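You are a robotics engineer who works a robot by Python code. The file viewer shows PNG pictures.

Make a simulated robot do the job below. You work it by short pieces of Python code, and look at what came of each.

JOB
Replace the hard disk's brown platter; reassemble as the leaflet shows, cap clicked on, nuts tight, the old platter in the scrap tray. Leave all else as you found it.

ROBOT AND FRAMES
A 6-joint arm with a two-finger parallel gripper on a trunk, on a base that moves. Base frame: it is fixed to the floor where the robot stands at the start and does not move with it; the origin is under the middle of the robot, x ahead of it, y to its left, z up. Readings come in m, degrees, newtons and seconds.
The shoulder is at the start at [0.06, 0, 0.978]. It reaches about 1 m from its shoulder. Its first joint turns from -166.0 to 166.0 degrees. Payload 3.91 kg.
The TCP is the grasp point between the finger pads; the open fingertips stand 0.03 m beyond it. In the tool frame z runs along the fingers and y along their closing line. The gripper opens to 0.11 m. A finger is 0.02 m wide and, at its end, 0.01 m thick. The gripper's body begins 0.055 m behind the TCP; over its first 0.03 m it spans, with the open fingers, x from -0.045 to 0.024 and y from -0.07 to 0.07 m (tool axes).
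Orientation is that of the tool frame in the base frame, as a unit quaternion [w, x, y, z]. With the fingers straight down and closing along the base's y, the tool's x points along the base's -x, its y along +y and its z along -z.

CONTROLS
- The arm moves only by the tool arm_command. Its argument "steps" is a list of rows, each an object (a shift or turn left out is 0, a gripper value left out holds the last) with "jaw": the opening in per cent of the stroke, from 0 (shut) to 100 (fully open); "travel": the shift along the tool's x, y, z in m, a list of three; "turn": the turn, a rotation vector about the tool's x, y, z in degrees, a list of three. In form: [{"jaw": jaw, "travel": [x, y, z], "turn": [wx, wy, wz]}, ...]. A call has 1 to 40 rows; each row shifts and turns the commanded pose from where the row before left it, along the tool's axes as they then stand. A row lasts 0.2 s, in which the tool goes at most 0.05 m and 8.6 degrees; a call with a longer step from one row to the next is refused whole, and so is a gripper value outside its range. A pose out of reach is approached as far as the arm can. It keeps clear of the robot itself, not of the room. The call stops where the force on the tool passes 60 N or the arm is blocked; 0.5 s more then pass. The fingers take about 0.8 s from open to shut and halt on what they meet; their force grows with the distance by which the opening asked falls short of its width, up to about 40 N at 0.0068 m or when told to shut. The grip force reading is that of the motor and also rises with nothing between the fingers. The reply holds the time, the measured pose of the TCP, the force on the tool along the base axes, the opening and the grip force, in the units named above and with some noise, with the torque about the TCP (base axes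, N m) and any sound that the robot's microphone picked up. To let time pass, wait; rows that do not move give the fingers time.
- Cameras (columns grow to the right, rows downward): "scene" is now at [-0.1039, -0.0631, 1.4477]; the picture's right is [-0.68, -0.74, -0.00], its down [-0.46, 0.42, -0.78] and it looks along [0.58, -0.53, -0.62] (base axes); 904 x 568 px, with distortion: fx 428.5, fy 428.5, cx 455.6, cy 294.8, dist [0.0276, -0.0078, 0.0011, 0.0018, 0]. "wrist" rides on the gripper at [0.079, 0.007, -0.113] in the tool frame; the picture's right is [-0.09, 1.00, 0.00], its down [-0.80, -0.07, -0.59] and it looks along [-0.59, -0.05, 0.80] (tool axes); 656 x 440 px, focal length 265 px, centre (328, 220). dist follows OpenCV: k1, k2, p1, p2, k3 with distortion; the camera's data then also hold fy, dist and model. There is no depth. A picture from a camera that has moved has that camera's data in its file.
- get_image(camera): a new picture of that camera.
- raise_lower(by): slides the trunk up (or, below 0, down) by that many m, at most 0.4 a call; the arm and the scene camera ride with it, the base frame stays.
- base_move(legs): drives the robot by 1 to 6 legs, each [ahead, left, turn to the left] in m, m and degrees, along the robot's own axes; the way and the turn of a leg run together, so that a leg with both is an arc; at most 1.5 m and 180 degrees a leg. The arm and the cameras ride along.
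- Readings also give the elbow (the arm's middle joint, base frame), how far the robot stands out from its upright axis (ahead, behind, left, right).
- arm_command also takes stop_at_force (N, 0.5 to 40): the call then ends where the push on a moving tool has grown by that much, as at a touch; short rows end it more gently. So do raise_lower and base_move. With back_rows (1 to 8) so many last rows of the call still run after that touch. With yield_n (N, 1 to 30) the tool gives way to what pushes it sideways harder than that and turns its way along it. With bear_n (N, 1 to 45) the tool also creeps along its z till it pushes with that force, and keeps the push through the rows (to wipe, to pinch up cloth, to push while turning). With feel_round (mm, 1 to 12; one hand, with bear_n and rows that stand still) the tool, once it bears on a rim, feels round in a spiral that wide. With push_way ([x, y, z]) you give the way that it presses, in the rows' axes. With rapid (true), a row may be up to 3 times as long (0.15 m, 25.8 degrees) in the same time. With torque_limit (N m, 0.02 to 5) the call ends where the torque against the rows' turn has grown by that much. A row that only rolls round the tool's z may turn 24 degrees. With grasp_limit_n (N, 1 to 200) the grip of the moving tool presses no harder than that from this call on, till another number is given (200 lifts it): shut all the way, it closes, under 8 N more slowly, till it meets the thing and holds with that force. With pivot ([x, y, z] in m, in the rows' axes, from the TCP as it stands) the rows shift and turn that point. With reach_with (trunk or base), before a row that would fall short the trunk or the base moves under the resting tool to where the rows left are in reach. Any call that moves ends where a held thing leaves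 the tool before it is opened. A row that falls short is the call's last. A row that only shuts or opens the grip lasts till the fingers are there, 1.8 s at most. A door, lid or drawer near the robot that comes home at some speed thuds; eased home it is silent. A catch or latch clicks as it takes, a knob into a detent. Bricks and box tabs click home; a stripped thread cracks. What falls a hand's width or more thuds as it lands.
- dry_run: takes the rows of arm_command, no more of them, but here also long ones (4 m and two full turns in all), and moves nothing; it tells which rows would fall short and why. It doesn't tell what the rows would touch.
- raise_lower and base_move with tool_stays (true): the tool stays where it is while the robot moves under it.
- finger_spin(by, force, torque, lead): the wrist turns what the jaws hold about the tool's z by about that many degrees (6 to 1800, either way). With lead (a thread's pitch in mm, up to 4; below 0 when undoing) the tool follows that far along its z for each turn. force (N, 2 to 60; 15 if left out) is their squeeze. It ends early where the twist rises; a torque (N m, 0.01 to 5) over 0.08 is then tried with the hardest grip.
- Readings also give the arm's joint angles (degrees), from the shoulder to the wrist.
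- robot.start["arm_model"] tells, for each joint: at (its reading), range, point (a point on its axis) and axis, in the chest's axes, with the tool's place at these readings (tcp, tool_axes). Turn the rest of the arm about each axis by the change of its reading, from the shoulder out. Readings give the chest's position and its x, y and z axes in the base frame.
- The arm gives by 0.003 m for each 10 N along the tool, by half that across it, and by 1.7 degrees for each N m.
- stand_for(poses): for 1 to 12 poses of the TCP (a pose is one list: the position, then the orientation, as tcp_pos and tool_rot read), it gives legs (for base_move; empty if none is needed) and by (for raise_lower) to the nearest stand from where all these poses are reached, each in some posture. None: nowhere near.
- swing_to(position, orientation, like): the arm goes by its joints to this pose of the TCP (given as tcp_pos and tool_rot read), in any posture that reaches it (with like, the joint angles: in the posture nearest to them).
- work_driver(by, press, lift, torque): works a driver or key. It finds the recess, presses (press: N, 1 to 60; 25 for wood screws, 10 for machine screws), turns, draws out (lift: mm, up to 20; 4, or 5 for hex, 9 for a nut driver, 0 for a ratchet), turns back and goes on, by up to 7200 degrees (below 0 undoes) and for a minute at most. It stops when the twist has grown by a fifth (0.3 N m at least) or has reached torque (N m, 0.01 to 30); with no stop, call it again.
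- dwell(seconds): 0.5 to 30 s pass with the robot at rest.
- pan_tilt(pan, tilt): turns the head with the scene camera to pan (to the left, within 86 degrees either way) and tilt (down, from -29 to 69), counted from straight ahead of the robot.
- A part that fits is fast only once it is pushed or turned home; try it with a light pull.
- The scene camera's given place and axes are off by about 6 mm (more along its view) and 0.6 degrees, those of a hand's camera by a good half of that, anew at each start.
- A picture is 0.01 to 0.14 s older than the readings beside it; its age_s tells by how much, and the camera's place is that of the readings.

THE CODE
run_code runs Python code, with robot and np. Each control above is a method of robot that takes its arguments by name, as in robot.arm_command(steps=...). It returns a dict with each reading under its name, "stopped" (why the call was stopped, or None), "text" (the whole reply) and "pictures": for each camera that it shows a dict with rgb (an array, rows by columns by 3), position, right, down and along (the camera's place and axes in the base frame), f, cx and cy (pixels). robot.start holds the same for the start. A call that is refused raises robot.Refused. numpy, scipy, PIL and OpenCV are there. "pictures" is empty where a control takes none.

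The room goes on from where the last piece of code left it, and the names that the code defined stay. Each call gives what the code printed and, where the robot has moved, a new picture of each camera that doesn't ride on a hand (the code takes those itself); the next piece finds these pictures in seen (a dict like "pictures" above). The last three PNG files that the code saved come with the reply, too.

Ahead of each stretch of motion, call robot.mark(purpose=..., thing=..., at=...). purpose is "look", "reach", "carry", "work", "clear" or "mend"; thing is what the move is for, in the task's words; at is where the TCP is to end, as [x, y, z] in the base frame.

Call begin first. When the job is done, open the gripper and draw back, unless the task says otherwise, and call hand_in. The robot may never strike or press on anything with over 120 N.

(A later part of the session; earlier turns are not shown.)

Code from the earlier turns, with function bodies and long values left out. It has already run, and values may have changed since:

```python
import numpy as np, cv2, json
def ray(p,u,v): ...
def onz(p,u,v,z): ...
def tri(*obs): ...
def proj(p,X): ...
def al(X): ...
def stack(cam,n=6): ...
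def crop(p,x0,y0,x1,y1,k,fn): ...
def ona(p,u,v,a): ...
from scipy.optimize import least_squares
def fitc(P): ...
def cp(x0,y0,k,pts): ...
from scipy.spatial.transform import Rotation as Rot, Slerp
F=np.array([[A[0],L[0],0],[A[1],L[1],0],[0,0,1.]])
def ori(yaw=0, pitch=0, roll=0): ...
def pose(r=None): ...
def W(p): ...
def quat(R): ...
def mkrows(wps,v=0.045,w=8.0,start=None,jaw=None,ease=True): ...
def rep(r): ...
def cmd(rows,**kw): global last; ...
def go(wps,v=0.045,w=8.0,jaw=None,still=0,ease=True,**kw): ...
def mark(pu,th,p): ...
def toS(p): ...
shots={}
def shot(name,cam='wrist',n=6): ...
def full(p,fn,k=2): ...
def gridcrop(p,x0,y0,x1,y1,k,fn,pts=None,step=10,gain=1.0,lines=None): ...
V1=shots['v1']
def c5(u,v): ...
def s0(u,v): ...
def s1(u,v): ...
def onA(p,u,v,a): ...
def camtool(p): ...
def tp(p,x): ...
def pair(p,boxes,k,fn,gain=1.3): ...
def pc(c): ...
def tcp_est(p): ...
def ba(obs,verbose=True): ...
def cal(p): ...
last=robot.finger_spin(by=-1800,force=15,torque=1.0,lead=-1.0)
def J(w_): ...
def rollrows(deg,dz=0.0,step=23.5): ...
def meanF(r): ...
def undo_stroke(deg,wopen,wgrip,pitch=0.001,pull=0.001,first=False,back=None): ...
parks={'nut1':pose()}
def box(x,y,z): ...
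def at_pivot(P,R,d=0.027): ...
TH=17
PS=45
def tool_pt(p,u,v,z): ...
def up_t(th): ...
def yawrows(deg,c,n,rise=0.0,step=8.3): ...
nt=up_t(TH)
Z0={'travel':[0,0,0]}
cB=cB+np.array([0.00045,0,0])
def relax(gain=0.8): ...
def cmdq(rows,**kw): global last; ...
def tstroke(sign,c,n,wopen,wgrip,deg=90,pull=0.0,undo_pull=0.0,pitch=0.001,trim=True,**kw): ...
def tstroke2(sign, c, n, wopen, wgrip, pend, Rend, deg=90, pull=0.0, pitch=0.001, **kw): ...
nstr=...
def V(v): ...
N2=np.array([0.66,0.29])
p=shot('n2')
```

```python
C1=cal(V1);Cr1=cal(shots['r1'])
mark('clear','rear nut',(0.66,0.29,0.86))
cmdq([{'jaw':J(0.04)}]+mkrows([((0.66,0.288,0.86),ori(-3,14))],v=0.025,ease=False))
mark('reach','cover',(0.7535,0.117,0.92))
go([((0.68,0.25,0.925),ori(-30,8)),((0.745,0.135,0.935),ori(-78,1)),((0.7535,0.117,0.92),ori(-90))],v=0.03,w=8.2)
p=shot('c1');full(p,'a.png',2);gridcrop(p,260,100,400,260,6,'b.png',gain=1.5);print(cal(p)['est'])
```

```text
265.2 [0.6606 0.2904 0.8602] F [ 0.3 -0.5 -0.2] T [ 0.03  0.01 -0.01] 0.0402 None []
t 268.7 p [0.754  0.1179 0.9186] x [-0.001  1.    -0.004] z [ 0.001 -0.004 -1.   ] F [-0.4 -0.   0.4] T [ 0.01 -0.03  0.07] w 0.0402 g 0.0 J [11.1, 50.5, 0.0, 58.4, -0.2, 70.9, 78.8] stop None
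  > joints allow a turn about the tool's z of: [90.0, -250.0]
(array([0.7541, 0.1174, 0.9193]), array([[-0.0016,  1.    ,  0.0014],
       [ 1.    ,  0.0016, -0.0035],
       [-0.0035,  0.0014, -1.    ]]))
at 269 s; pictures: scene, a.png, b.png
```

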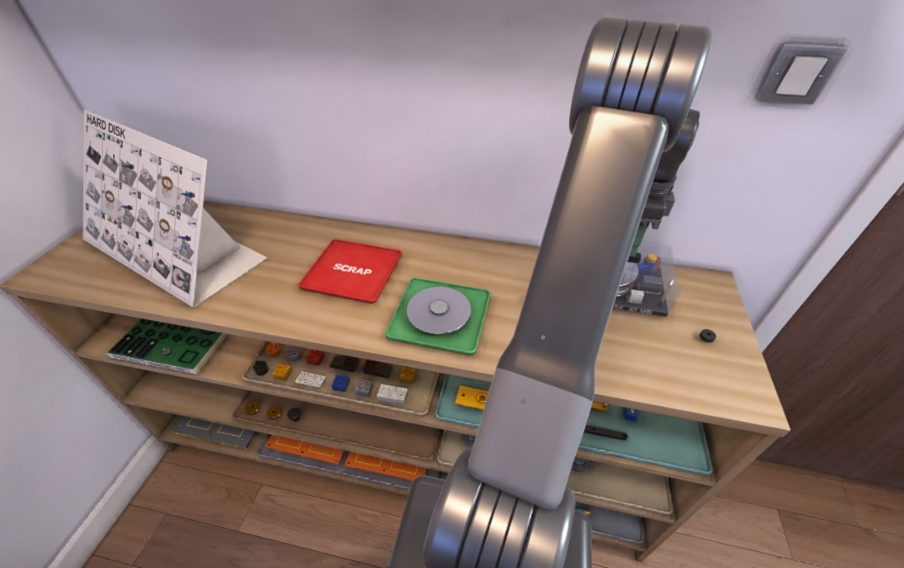

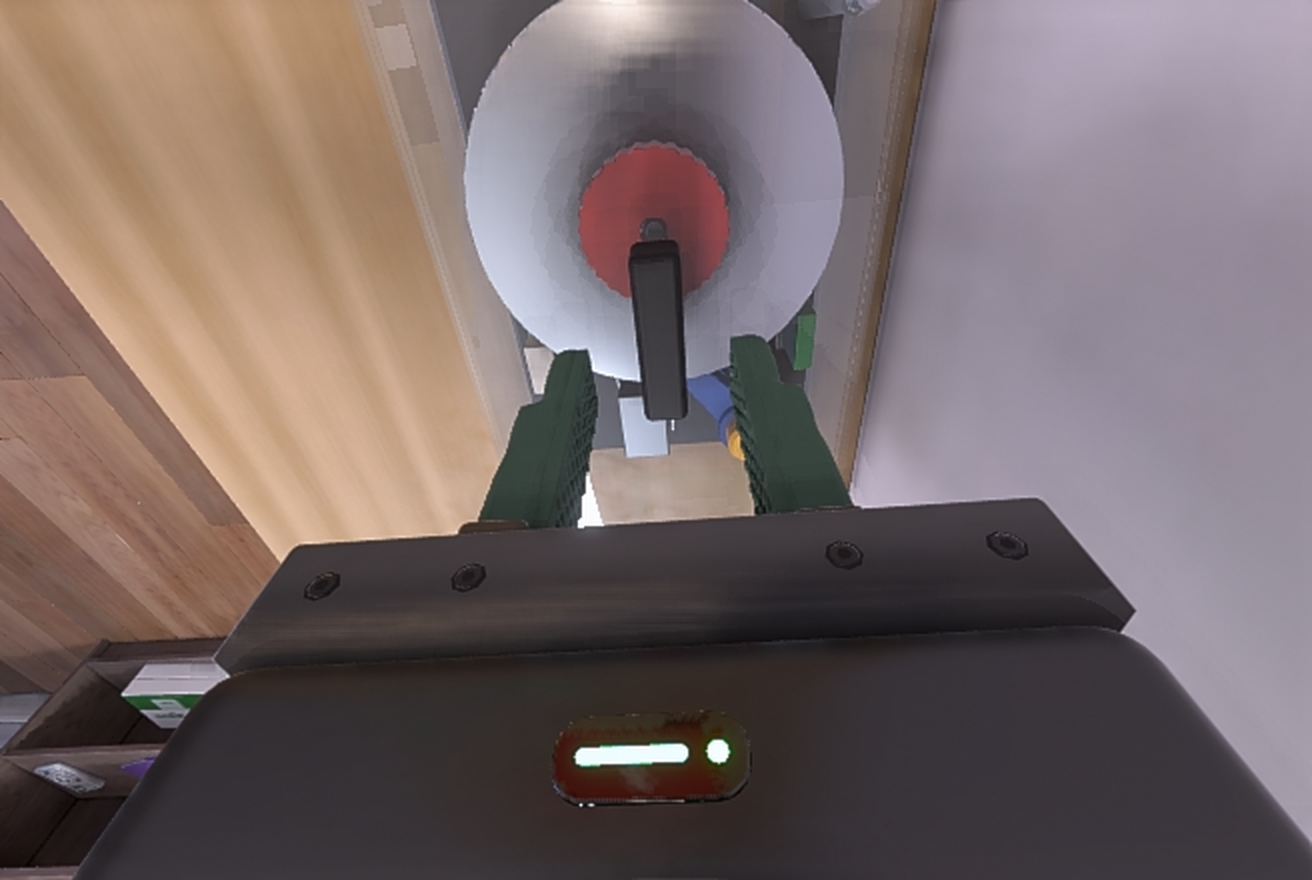

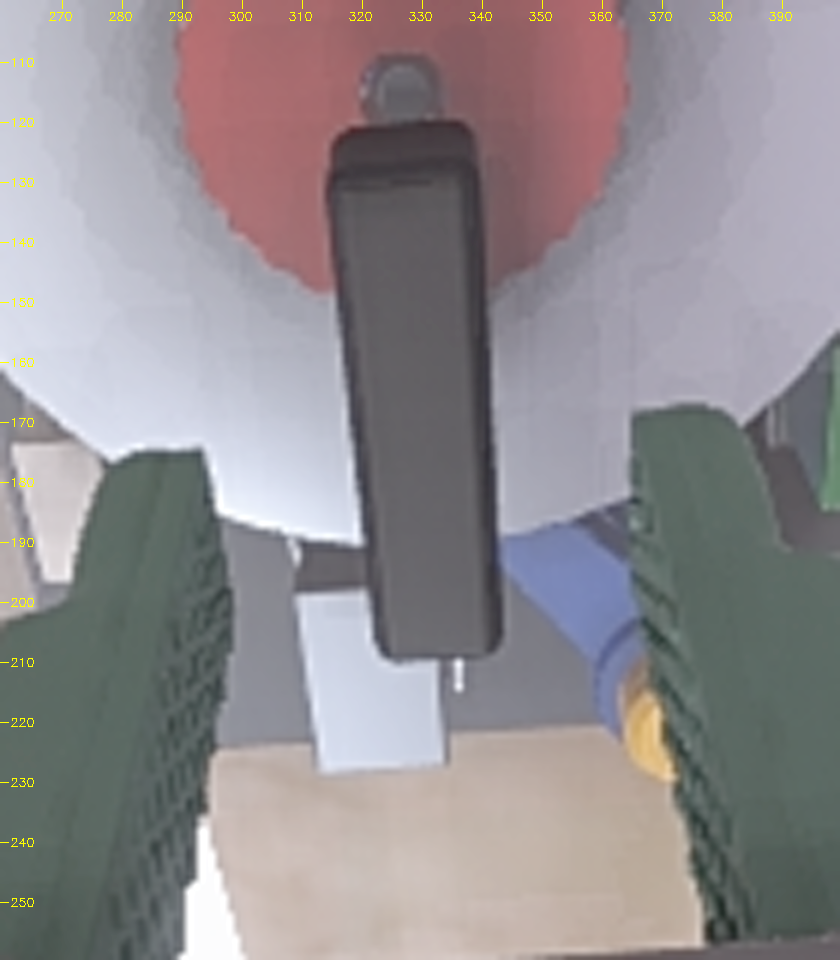

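```python
Cc=cal(shots['c1'])
for z in (0.874,):
    a_=onz(Cc,327,127.5,z);b_=onz(Cc,332.9,209.2,z);print(a_,b_,(a_+b_)/2,np.degrees(np.arctan2(a_[0]-b_[0],a_[1]-b_[1])),onz(Cc,326.8,120,0.858))
def edgefit(C,c,r,z,angs,span=4,chan=None,show=None):
    # find the strongest edge across a projected circle, return world points at height z
    g=cv2.GaussianBlur(C['rgb'].astype('f4'),(0,0),0.6);out=[];px=[]
    for t in np.radians(angs):
        e=np.array([np.cos(t),np.sin(t),0]);P=np.array([c[0],c[1],z])+r*e
        tg=np.array([-e[1],e[0],0]);q=proj(C,[P,P+tg*1e-3,P+e*1e-3]);tt=q[1]-q[0];n=np.array([tt[1],-tt[0]]);n/=np.linalg.norm(n)
        ss=np.arange(-span,span+0.01,0.1);xy=(q[0]+ss[:,None]*n).astype('f4')
        if xy.min()<1 or xy[:,0].max()>g.shape[1]-2 or xy[:,1].max()>g.shape[0]-2: continue
        val=cv2.remap(g,xy[None,:,0],xy[None,:,1],cv2.INTER_CUBIC)[0]
        d=np.linalg.norm(val[6:]-val[:-6],axis=1);i=int(np.argmax(d))
        if d[i]<4 or i in(0,len(d)-1): continue
        px.append(xy[i+3])
    return np.array(px)
def fitcirc(views,c,r,z,fixr=None,fixz=None):
    def f(x):
        res=[]
        for C,px in views:
            P=np.array([onz(C,u,v,x[3] if fixz is None else fixz) for u,v in px]);res.append(np.linalg.norm(P[:,:2]-x[:2],axis=1)-(x[2] if fixr is None else fixr))
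        return np.concatenate(res)*1000
    s_=least_squares(f,[c[0],c[1],r,z],loss='cauchy',f_scale=0.3,x_scale=0.001);return s_.x,np.median(abs(s_.fun))
vs=[]
for nm,an in(('c1',list(range(-60,60,4))+list(range(130,235,4))),('v2',range(30,200,4)),('v5',range(70,200,4)),('r1',range(0,220,4)),('v6',range(-110,40,4)),('r7',range(0,110,4))):
    C=cal(shots[nm]);px=edgefit(C,(0.753,0.147),0.065,0.838,an,span=3.5);vs.append((C,px));print(nm,len(px),fitcirc([(C,px)],(0.753,0.147),0.065,0.838,fixr=0.065))
print(fitcirc(vs,(0.753,0.147),0.065,0.838))
```

```text
[0.7548 0.1474 0.874 ] [0.7538 0.0897 0.874 ] [0.7543 0.1186 0.874 ] 0.9653128983754253 [0.7546 0.1471 0.858 ]
c1 35 (array([0.7544, 0.1474, 0.0651, 0.8351]), np.float64(0.07204234208195437))
v2 43 (array([0.7536, 0.1465, 0.065 , 0.8363]), np.float64(0.14126304561337677))
v5 33 (array([0.7534, 0.1461, 0.065 , 0.837 ]), np.float64(0.08519524875316709))
r1 41 (array([0.7543, 0.1472, 0.065 , 0.8359]), np.float64(0.20697409320040439))
v6 32 (array([0.752 , 0.1457, 0.0644, 0.8366]), np.float64(0.08468411714094431))
r7 27 (array([0.7537, 0.1476, 0.0715, 0.8356]), np.float64(0.10831188354877563))
(array([0.7541, 0.1472, 0.065 , 0.8356]), np.float64(0.24580241197683095))
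at 269 s; pictures: none, as the robot has not moved
```

```python
HC=np.array([0.7543,0.1175,0.8905]);RC=ori(-90.6)
mark('reach','cover',HC)
cmdq(mkrows([(HC,RC)],v=0.012,jaw=0.028)+[Z0,{'jaw':J(0.007)},Z0,Z0])
p=shot('c2');full(p,'a.png',2);cov0=pose();print(cal(p)['est'],last['grasp_force'])
mark('carry','cover',(0.772,0.36,0.883))
r=cmdq([V((0,0,-0.004))]*4+[Z0]*2,stop_at_force=10)
p=shot('c3');full(p,'b.png',2)
```

```text
270.7 [0.7541 0.1155 0.8911] F [-0.1 -0.2  0. ] T [-0.01 -0.08  0.07] 0.0154 None []
(array([0.7551, 0.1154, 0.8923]), array([[ 0.0061,  1.    , -0.002 ],
       [ 1.    , -0.0061,  0.0055],
       [ 0.0055, -0.0021, -1.    ]])) 37.7
272.1 [0.7562 0.1155 0.9058] F [ 0.1 -0.1 -2.2] T [ 0.02 -0.02  0.  ] 0.0154 None []
at 272 s; pictures: scene, a.png, b.png
```

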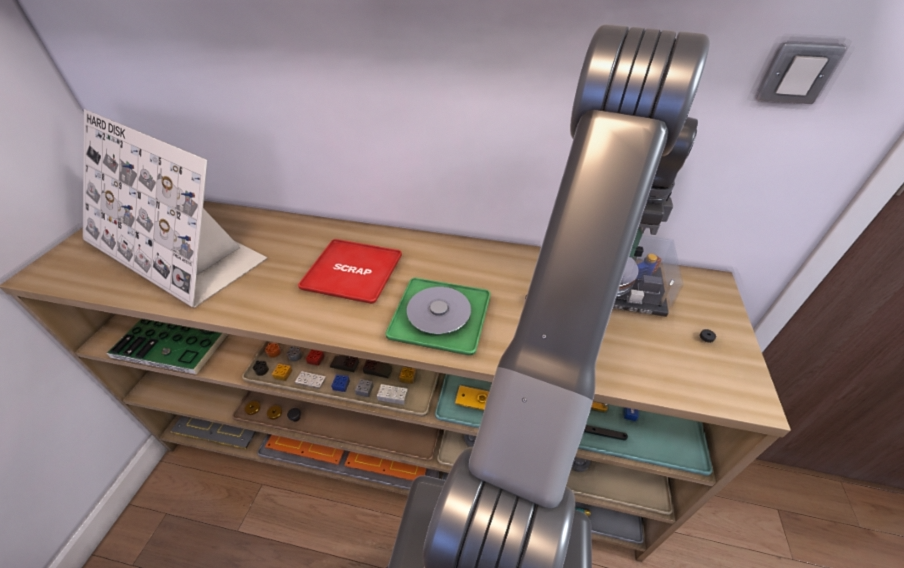

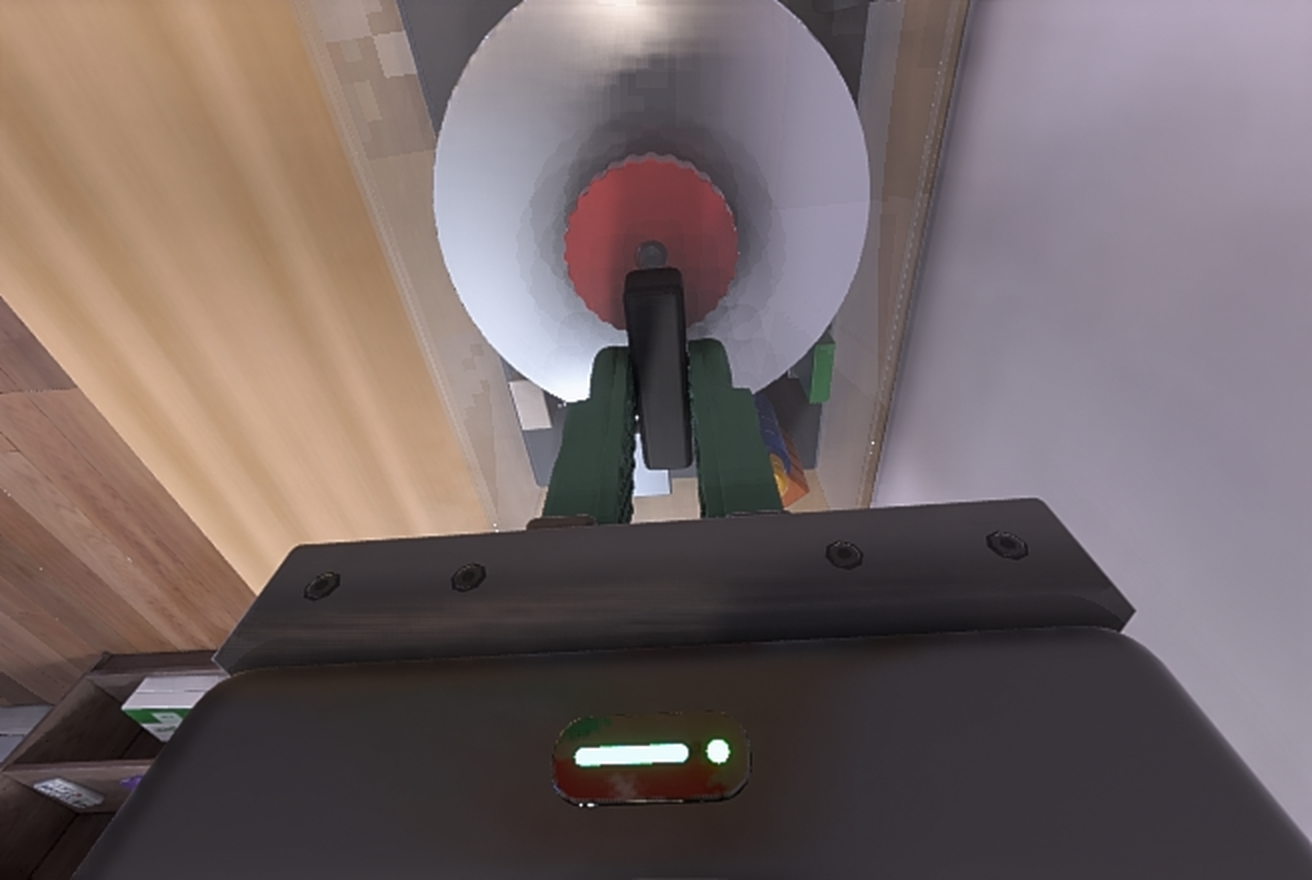

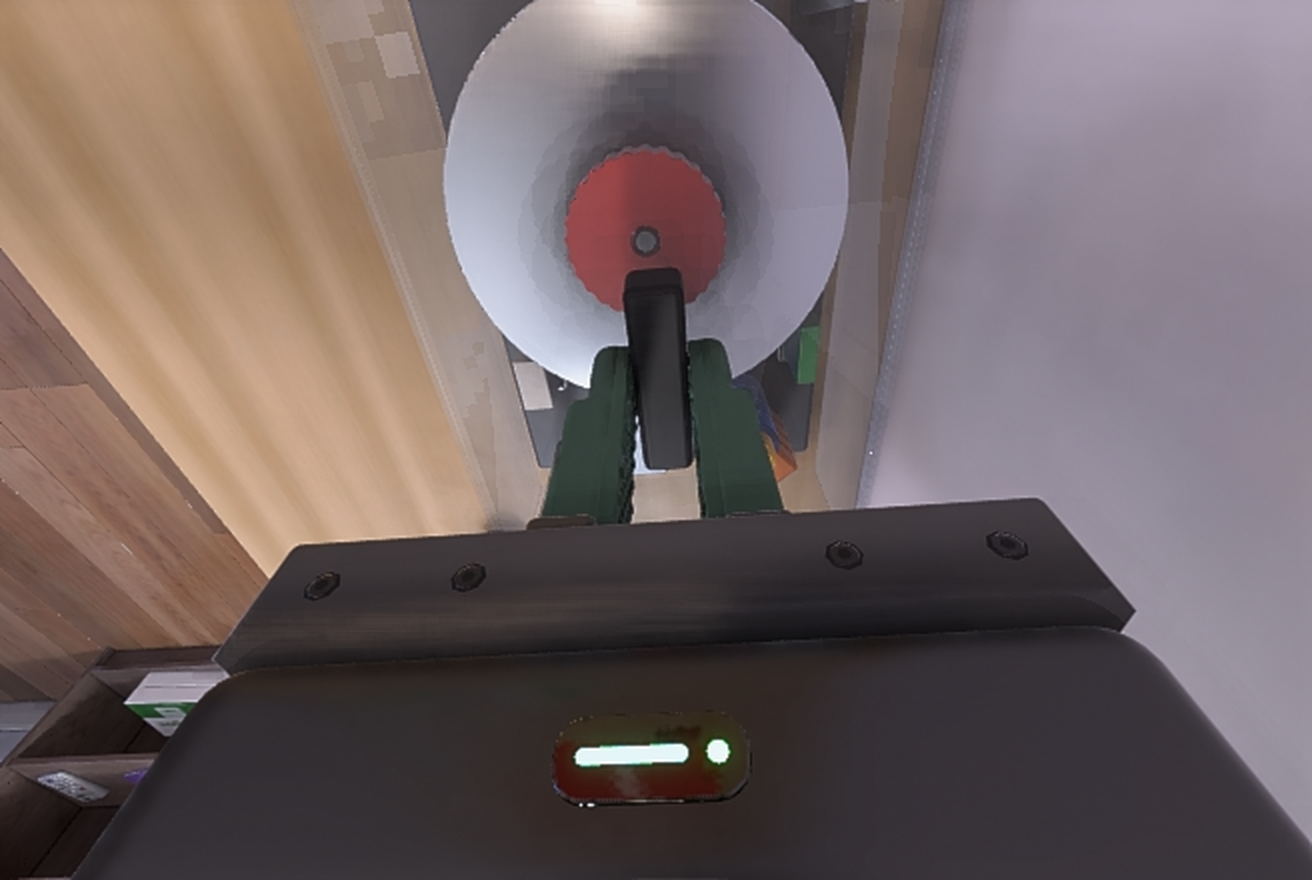

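```python
Cn2=cal(shots['n2']);print('tray',onz(Cn2,500,181,0.789),onz(Cn2,650,174,0.789),onz(Cn2,483,165,0.782))
cmdq(mkrows([((0.7545,0.1155,0.925),RC),((0.7545,0.1155,0.982),RC)],v=0.009,ease=False),stop_at_force=5)
p=shot('c4')
if last['stopped'] is None:
    go([((0.757,0.16,0.99),RC),((0.770,0.345,0.985),RC),((0.771,0.36,0.96),RC),((0.771,0.36,0.893),RC)],v=0.03)
    cmd([V((0,0,0.003))]*2+[V((0,0,0.0015))]*8+[V((0,0,-0.0002))],stop_at_force=4,back_rows=1)
    parks['cover']=pose();p=shot('c5');full(p,'a.png',2)
```

```text
tray [0.6735 0.3889 0.789 ] [0.6769 0.4749 0.789 ] [0.6663 0.3789 0.782 ]
275.7 [0.7506 0.1168 0.9836] F [-0.7 -0.2 -2.4] T [ 0.01  0.02 -0.02] 0.0154 None []
t 279.3 p [0.7739 0.3577 0.8947] x [ 0.007  1.    -0.001] z [ 0.006 -0.002 -1.   ] F [ 0.5  0.1 -2.6] T [ 0.    0.01 -0.01] w 0.0154 g 37.4 J [-11.2, 51.4, 0.0, 61.1, -0.2, 67.1, 101.6] stop None
  > joints allow a turn about the tool's z of: [70.0, -270.0]
t 281.7 p [0.772  0.3586 0.8765] x [ 0.009  1.    -0.001] z [ 0.006 -0.002 -1.   ] F [ 0.5 -0.5 -2.5] T [ 0.05 -0.02  0.03] w 0.0154 g 37.6 J [-11.2, 52.5, 0.0, 62.3, -0.1, 64.8, 101.5] stop None
  > joints allow a turn about the tool's z of: [70.0, -270.0]
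at 282 s; pictures: scene, a.png
```

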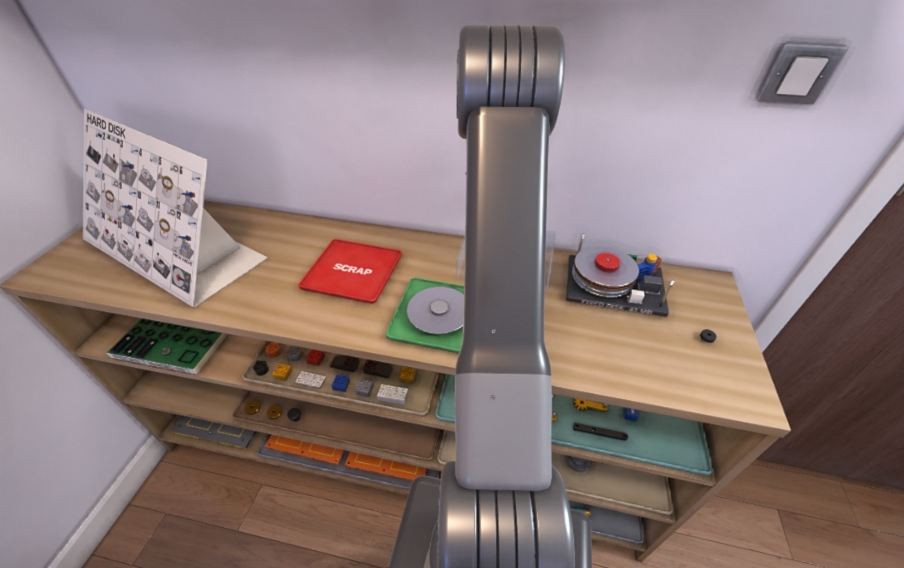

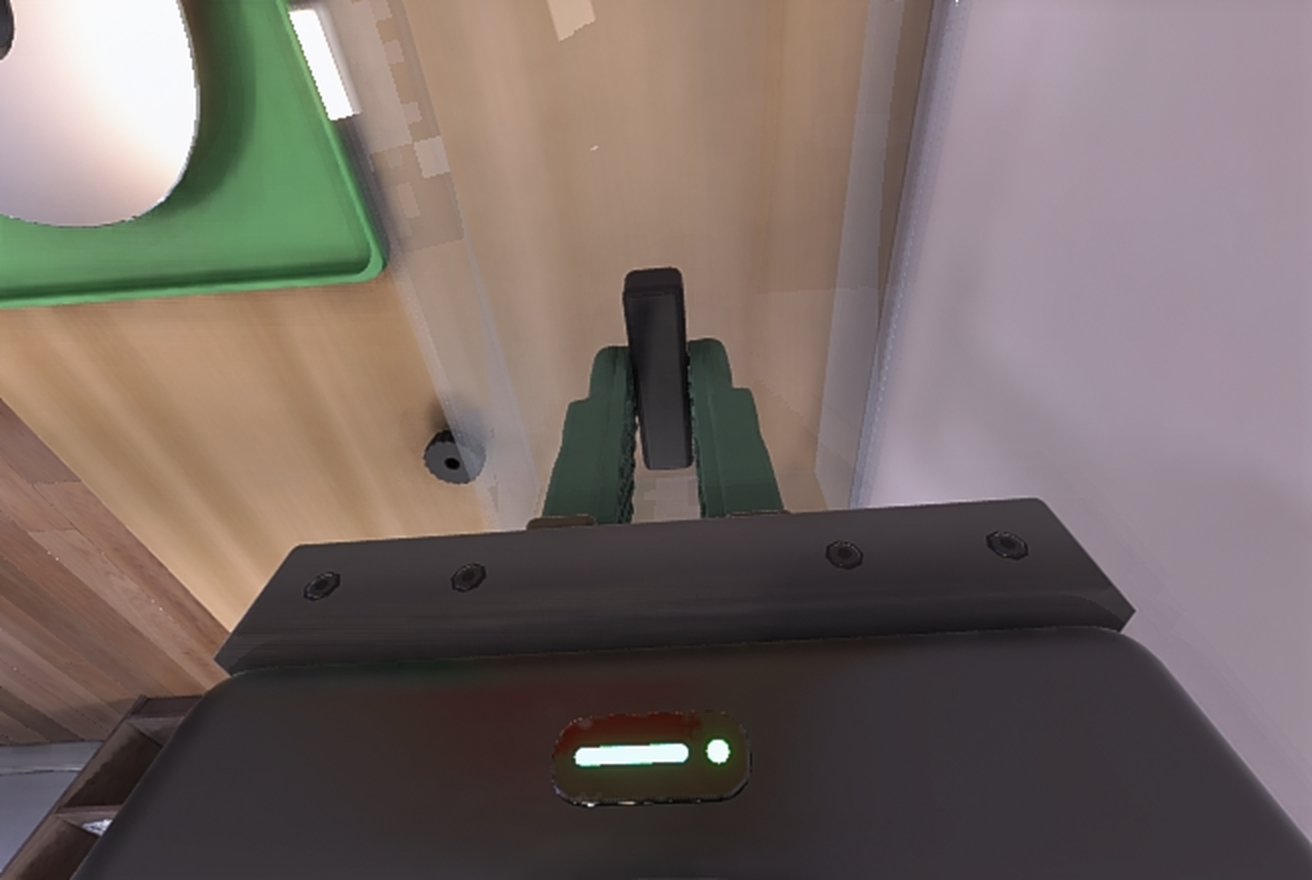

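```python
cmd([V((0,0,0.0015))]*8+[V((0,0,-0.0002))],stop_at_force=4,back_rows=1)
parks['cover']=pose();p=shot('c5')
Sn=toS(stack('scene',8));crop(Sn,555,220,725,350,8,'a.png')
```

```text
t 283.1 p [0.7727 0.359  0.8757] x [0.007 1.    0.004] z [-0.001  0.004 -1.   ] F [-0.8 -0.5 -2.4] T [ 0.01 -0.02  0.02] w 0.0154 g 37.5 J [-11.1, 52.8, 0.0, 61.8, 0.2, 65.3, 101.3] stop None
  > joints allow a turn about the tool's z of: [70.0, -270.0]
  > a touch in row 3; it went on from row 9
at 283 s; pictures: scene, a.png
```

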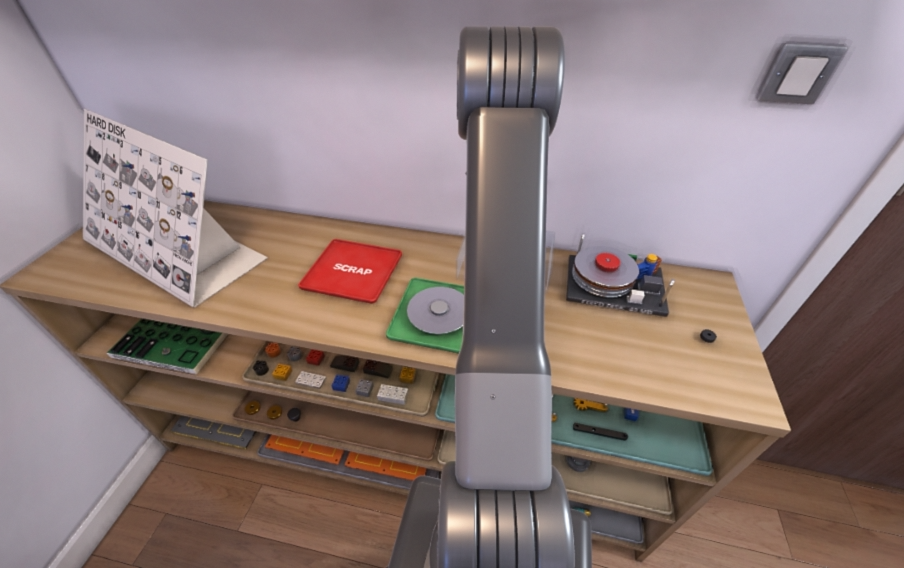

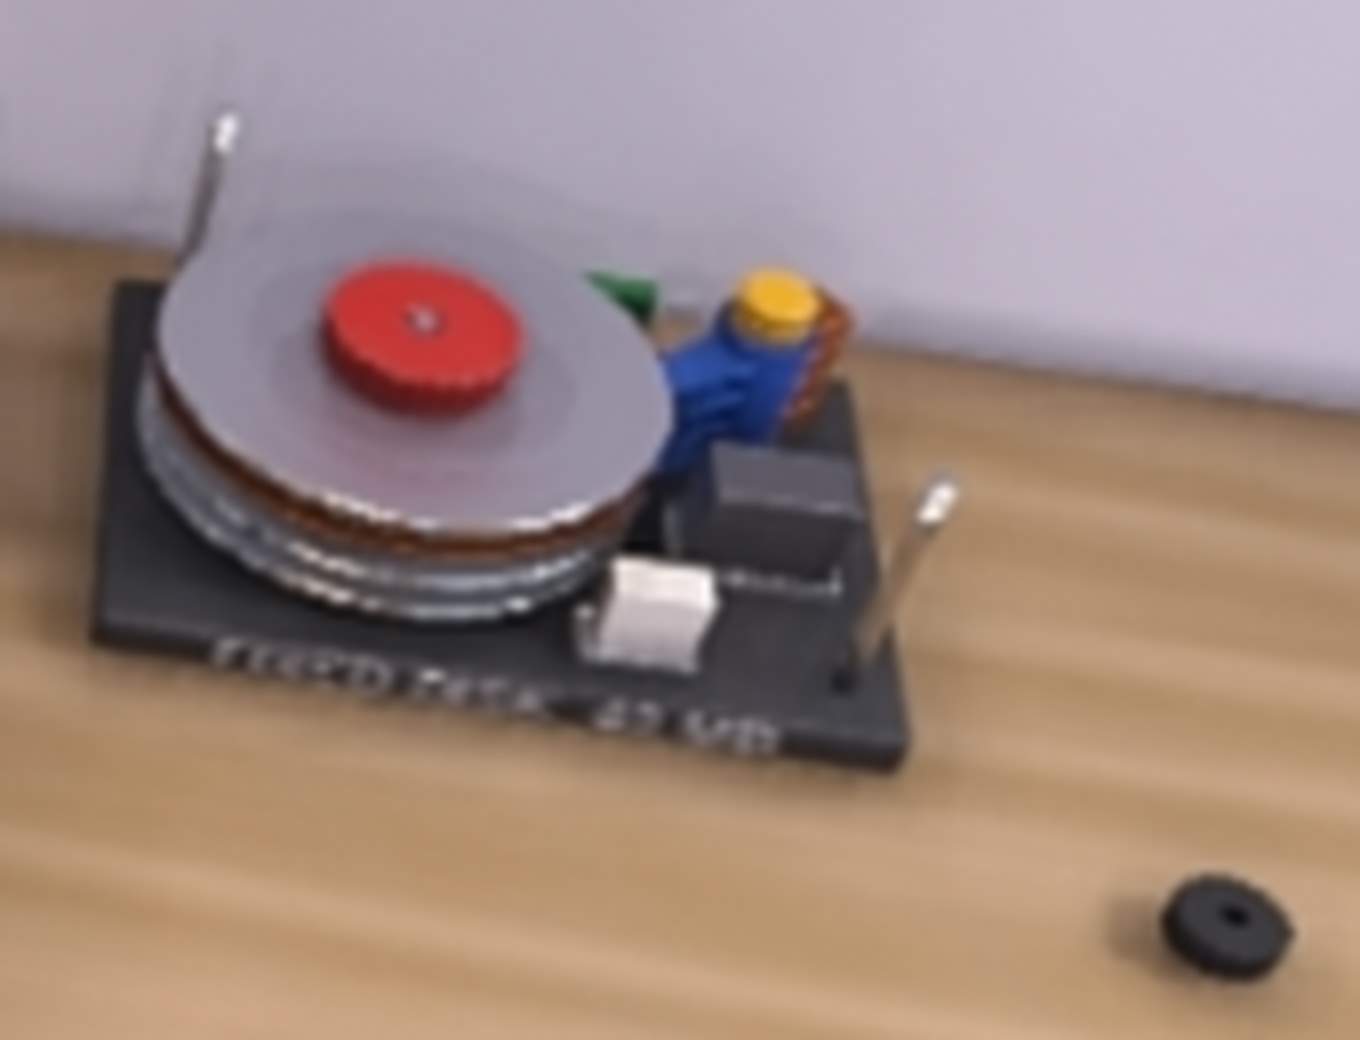

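```python
LOG=[]
def meas():
    p=toS(robot.get_image(camera='wrist')['pictures']['wrist']);p['tcp']=pose();return tcp_est(p)
CP=meas()
def apply(rows,st):
    p,R=st
    for r_ in rows:
        p=p+R@np.array(r_.get('travel',[0,0,0]),float);R=R@Rot.from_rotvec(r_.get('turn',[0,0,0]),degrees=True).as_matrix()
    return p,R
def run(rows,**kw):
    global CP,last,EST
    pr=apply(rows,CP);last=robot.arm_command(steps=rows,**kw);EST=meas()
    f=meanF(last);ft=EST[1].T@f
    m=EST[0]-EST[1]@(ft*np.array([0.00015,0.00015,0.0003])) if np.linalg.norm(f)>1.5 else EST[0]
    odd=last['stopped'] or 'touch' in last['text'] or any(k in kw for k in('bear_n','yield_n'))
    if odd: CP=(m,EST[1])
    else:
        LOG.append(m-pr[0]);dR=Rot.from_matrix(EST[1]@pr[1].T).as_rotvec()
        CP=(pr[0]+0.35*(m-pr[0]),Rot.from_rotvec(0.35*dR).as_matrix()@pr[1])
    known=('t:','tcp_pos','tool_rot','ft_force:','ft_torque:','gripper_width','grasp_force','joint angles','elbow','trunk travel','robot x','stands out','chest ','head pan','mean force','joints allow')
    ex=[l_ for l_ in last['text'].split('\n') if l_.strip() and not l_.startswith(known)]
    print(last['t'],'est',EST[0],'err',((m-pr[0])*1000).round(1),'F',f.round(1),'T',(F.T@np.array(last['ft_torque'])).round(2),'w',last['gripper_width'],'g',last['grasp_force'],'J6',last['joint angles'][-1],last['stopped'] or '',ex or '')
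    return last
def path(wps,v=0.03,w=8.2,jaw=None,ease=True,pre=()):
    return list(pre)+mkrows(wps,v,w,start=apply(pre,CP),jaw=jaw,ease=ease)
def Wv(d): return V(CP[1].T@np.array(d,float))
HUB=np.array([0.7541,0.1472])
mark('clear','cover',(0.772,0.359,0.92))
run(path([((0.772,0.359,0.92),RC)],v=0.025,ease=False,pre=[{'travel':[0,0,0.0007],'jaw':J(0.03)},Z0]))
mark('reach','red clamp nut',(*HUB,0.895))
run(path([((0.76,0.22,0.925),ori(-112)),((0.7541,0.155,0.915),ori(-123)),((*HUB,0.895),ori(-125))],jaw=0.066))
p=shot('k1');full(p,'a.png',2)
C=cal(p);px=edgefit(C,HUB,0.065,0.836,range(0,360,4),span=3.5);print(len(px),fitcirc([(C,px)],HUB,0.065,0.836,fixr=0.065))
px=edgefit(C,HUB,0.025,0.848,range(-220,-20,4),span=4);print(len(px),fitcirc([(C,px)],HUB,0.025,0.848,fixz=0.848))
```

```text
284.8 est [0.7731 0.3604 0.9201] err [1.1 1.4 0.1] F [ 0.4 -0.2  0.1] T [0.02 0.01 0.01] w 0.0306 g 0.0 J6 102.3  
287.2 est [0.7529 0.1475 0.8948] err [-1.2  0.3 -0.2] F [-0.3 -0.5  0. ] T [ 0.    0.01 -0.01] w 0.0662 g 0.1 J6 116.5  
80 (array([0.7538, 0.1475, 0.065 , 0.8357]), np.float64(0.10046806690552218))
50 (array([0.7538, 0.1475, 0.0247, 0.848 ]), np.float64(0.2680993777510864))
at 287 s; pictures: scene, a.png
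```

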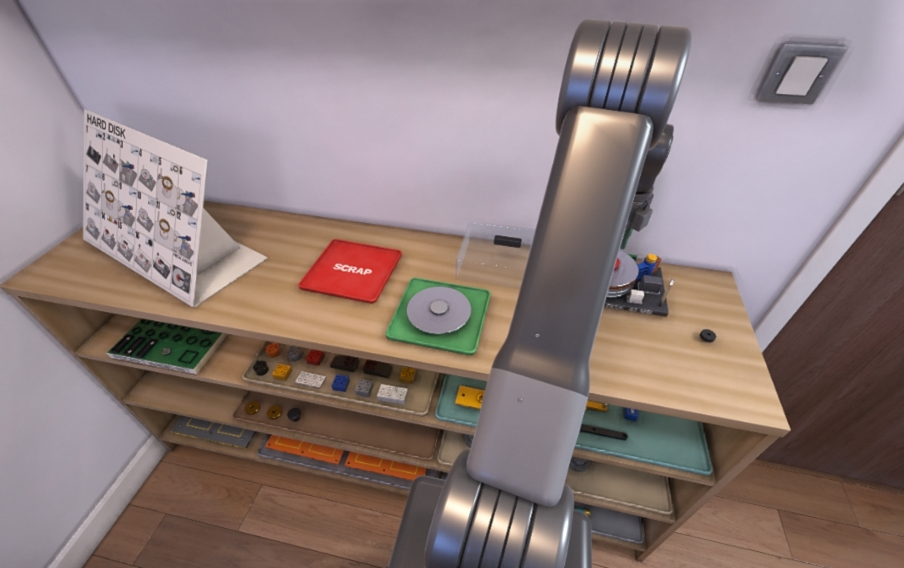

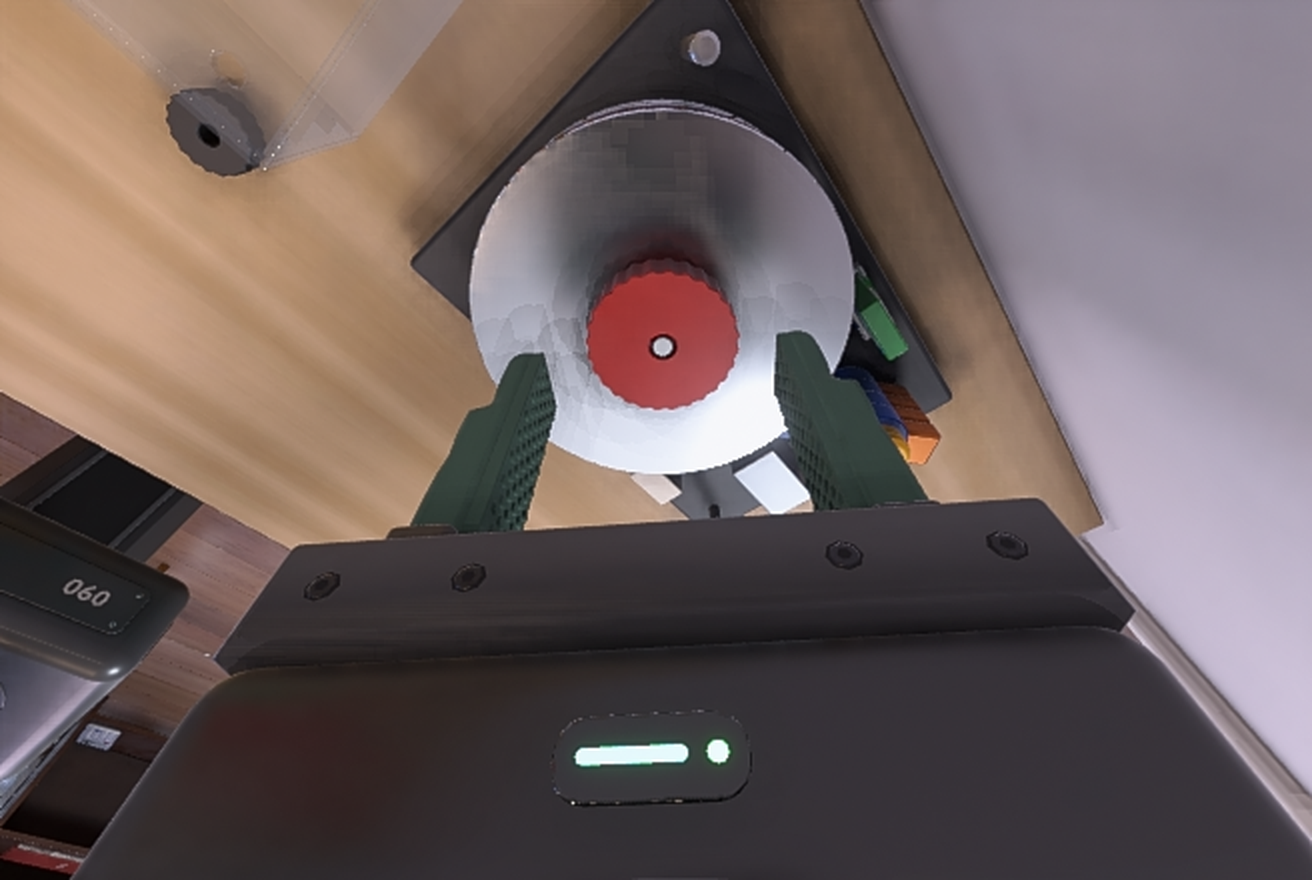

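```python
HUB=np.array([0.7540,0.1474])
mark('reach','red clamp nut',(*HUB,0.869))
run(path([((*HUB,0.869),ori(-125))],v=0.012,jaw=0.06)+[{'jaw':J(0.0445)},Z0,Z0])
p=shot('k2');gridcrop(p,250,110,410,250,6,'a.png',gain=1.2)
mark('work','red clamp nut',(*HUB,0.870))
run(rollrows(-24,0,8)+rollrows(-226,-0.0007)+[Z0]*3,torque_limit=1.2)
p=shot('k3');gridcrop(p,250,110,410,250,6,'b.png',gain=1.2);full(p,'c.png',2)
```

```text
289.2 est [0.7539 0.1464 0.8697] err [-0.1 -1.3  0.7] F [0.4 1.6 0. ] T [-0.02 -0.01  0.  ] w 0.0488 g 23.4 J6 116.3  
292.5 est [0.7531 0.1472 0.8702] err [-0.9 -0.   0.8] F [ 0.5  1.9 -1.8] T [ 0.   -0.08  0.01] w 0.0488 g 23.5 J6 -133.4
at 293 s; pictures: scene, a.png, b.png, c.png
```

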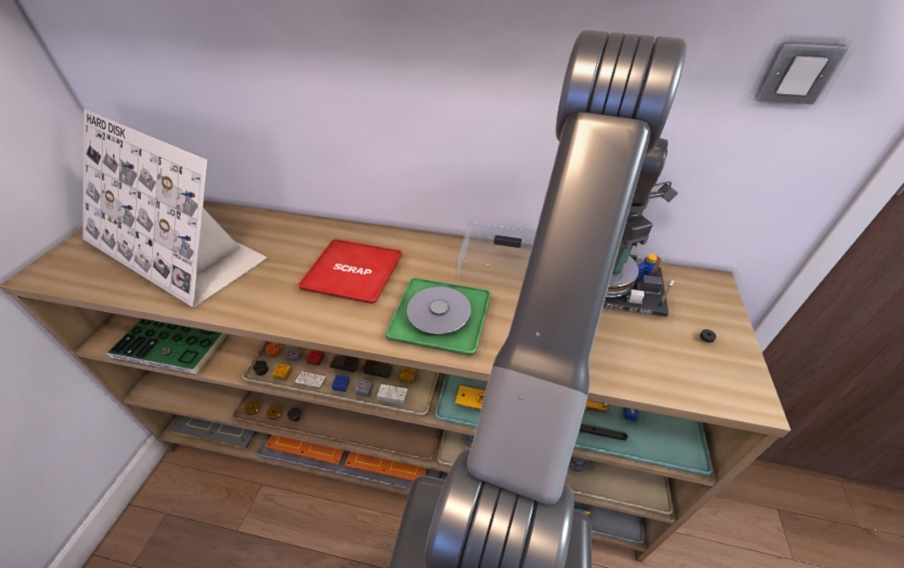

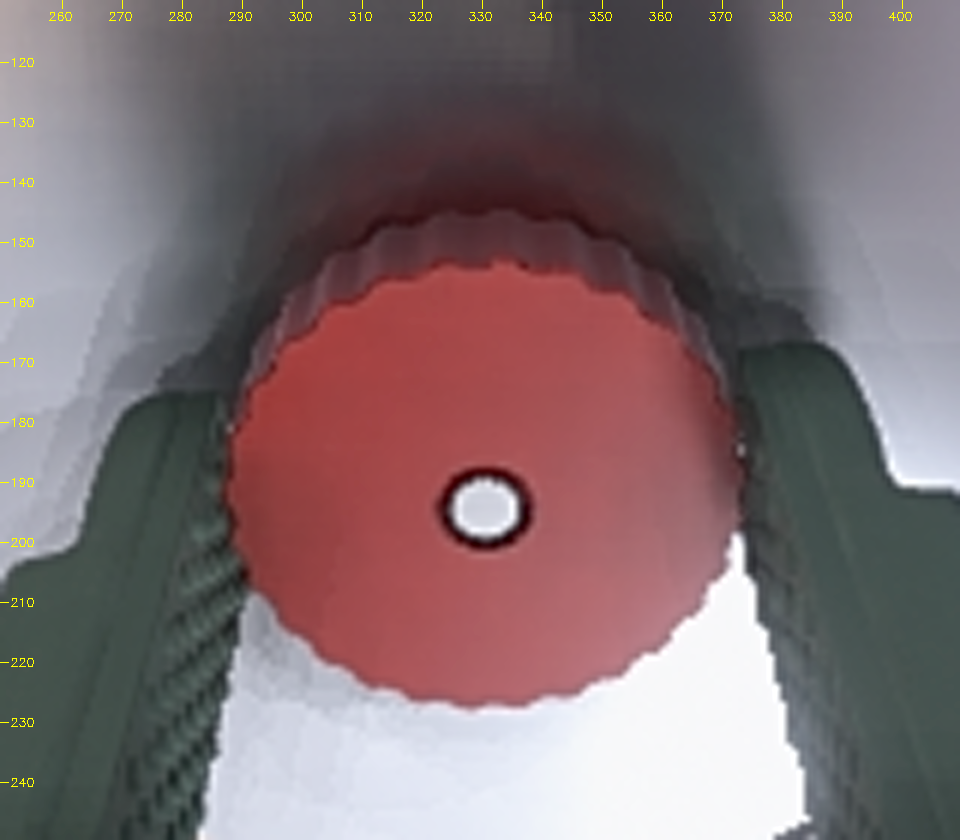

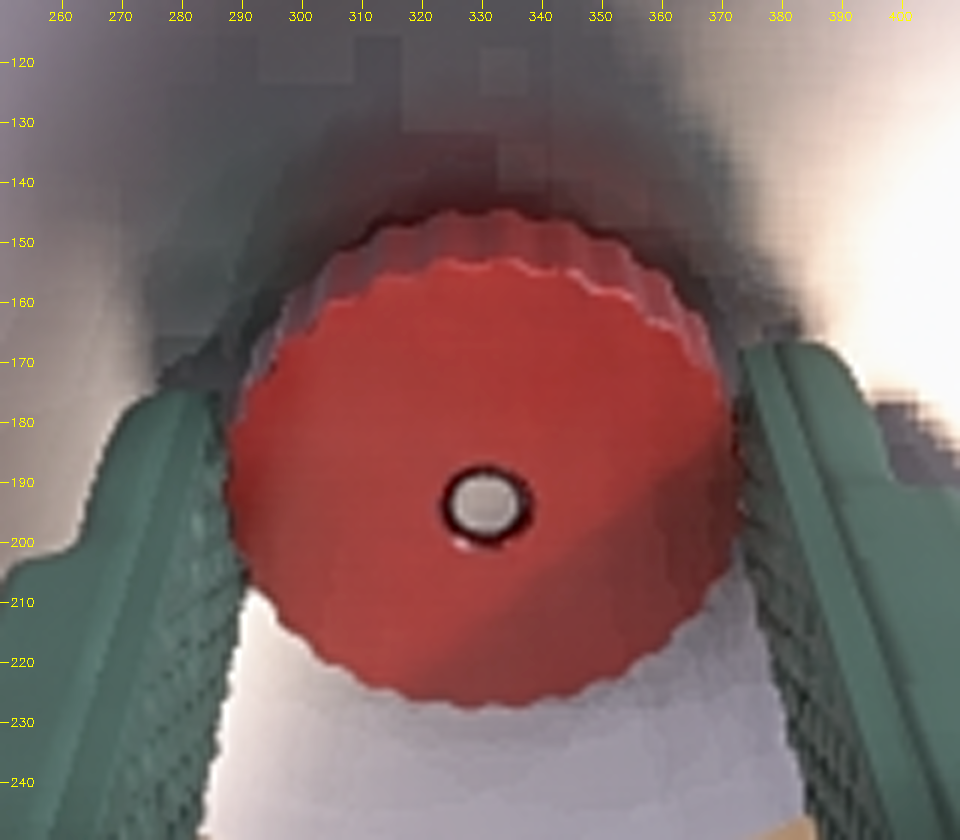

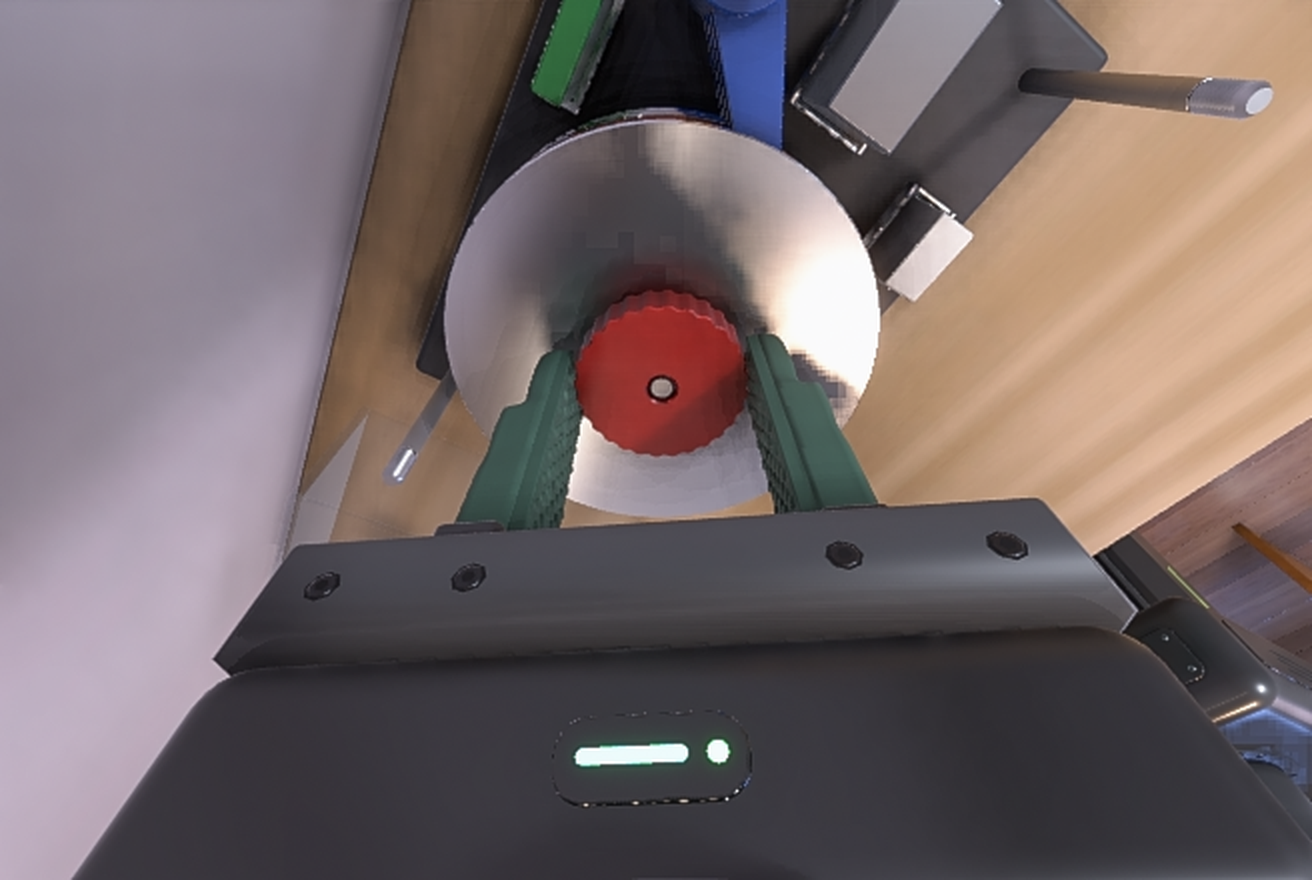

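```python
def vstroke(sign,pos,wopen,wgrip,deg,yaw_start,pull=0.0,pitch=0.001,**kw):
    # sign +1 undoes (yaw grows); pos: TCP at the start of the stroke
    p,R=CP;Rend=ori(yaw_start+sign*deg)
    fix={'travel':[float(x) for x in R.T@(np.array(pos)-p)],'turn':[float(x) for x in Rot.from_matrix(R.T@Rend).as_rotvec(degrees=True)]}
    rows=[{'jaw':J(wopen)},fix]+rollrows(sign*deg)+[Z0,{'jaw':J(wgrip)}]+rollrows(-sign*deg,-sign*pitch*deg/360)
    if pull: rows+=[V((0,0,-pull))]
    return run(rows+[Z0]*3,**kw)
tot=250
for i in range(8):
    pull=0.0025 if tot>=1000 else 0
    r=vstroke(1,(*HUB,0.869+tot/360*0.001),0.058,0.0445,250,-125,pull=pull);tot+=250
    if r['stopped'] or np.linalg.norm(meanF(r))>14 or (pull and meanF(r)[2]>-2): break
print(tot)
p=shot('k4');gridcrop(p,250,110,410,250,6,'b.png',gain=1.2)
```

```text
299.5 est [0.7539 0.1467 0.8708] err [-0.3 -0.5  0.5] F [ 1.5 -1.4 -0.1] T [-0.05 -0.17  0.03] w 0.0488 g 23.7 J6 -133.3  
306.6 est [0.754  0.1459 0.8713] err [-0.3 -0.8  0.2] F [ 1.6 -4.2 -0.1] T [ 0.    0.01 -0.03] w 0.0488 g 23.8 J6 -133.6  
314.6 est [0.7543 0.1453 0.874 ] err [-0.  -1.6  1.7] F [ 2.3 -3.1  1.5] T [-0.    0.01 -0.04] w 0.0489 g 23.5 J6 -133.4  
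322.6 est [0.7528 0.1473 0.8721] err [-1.1  0.2 -0.9] F [-0.5 -2.3 -6.8] T [-0.09  0.21  0.07] w 0.049 g 23.4 J6 -133.4  
330.1 est [0.7537 0.1478 0.8764] err [-0.3  1.   1.1] F [-0.3 -3.9 -1.1] T [-0.09 -0.    0.01] w 0.049 g 24.0 J6 -133.6  
1500
at 330 s; pictures: scene, b.png
```

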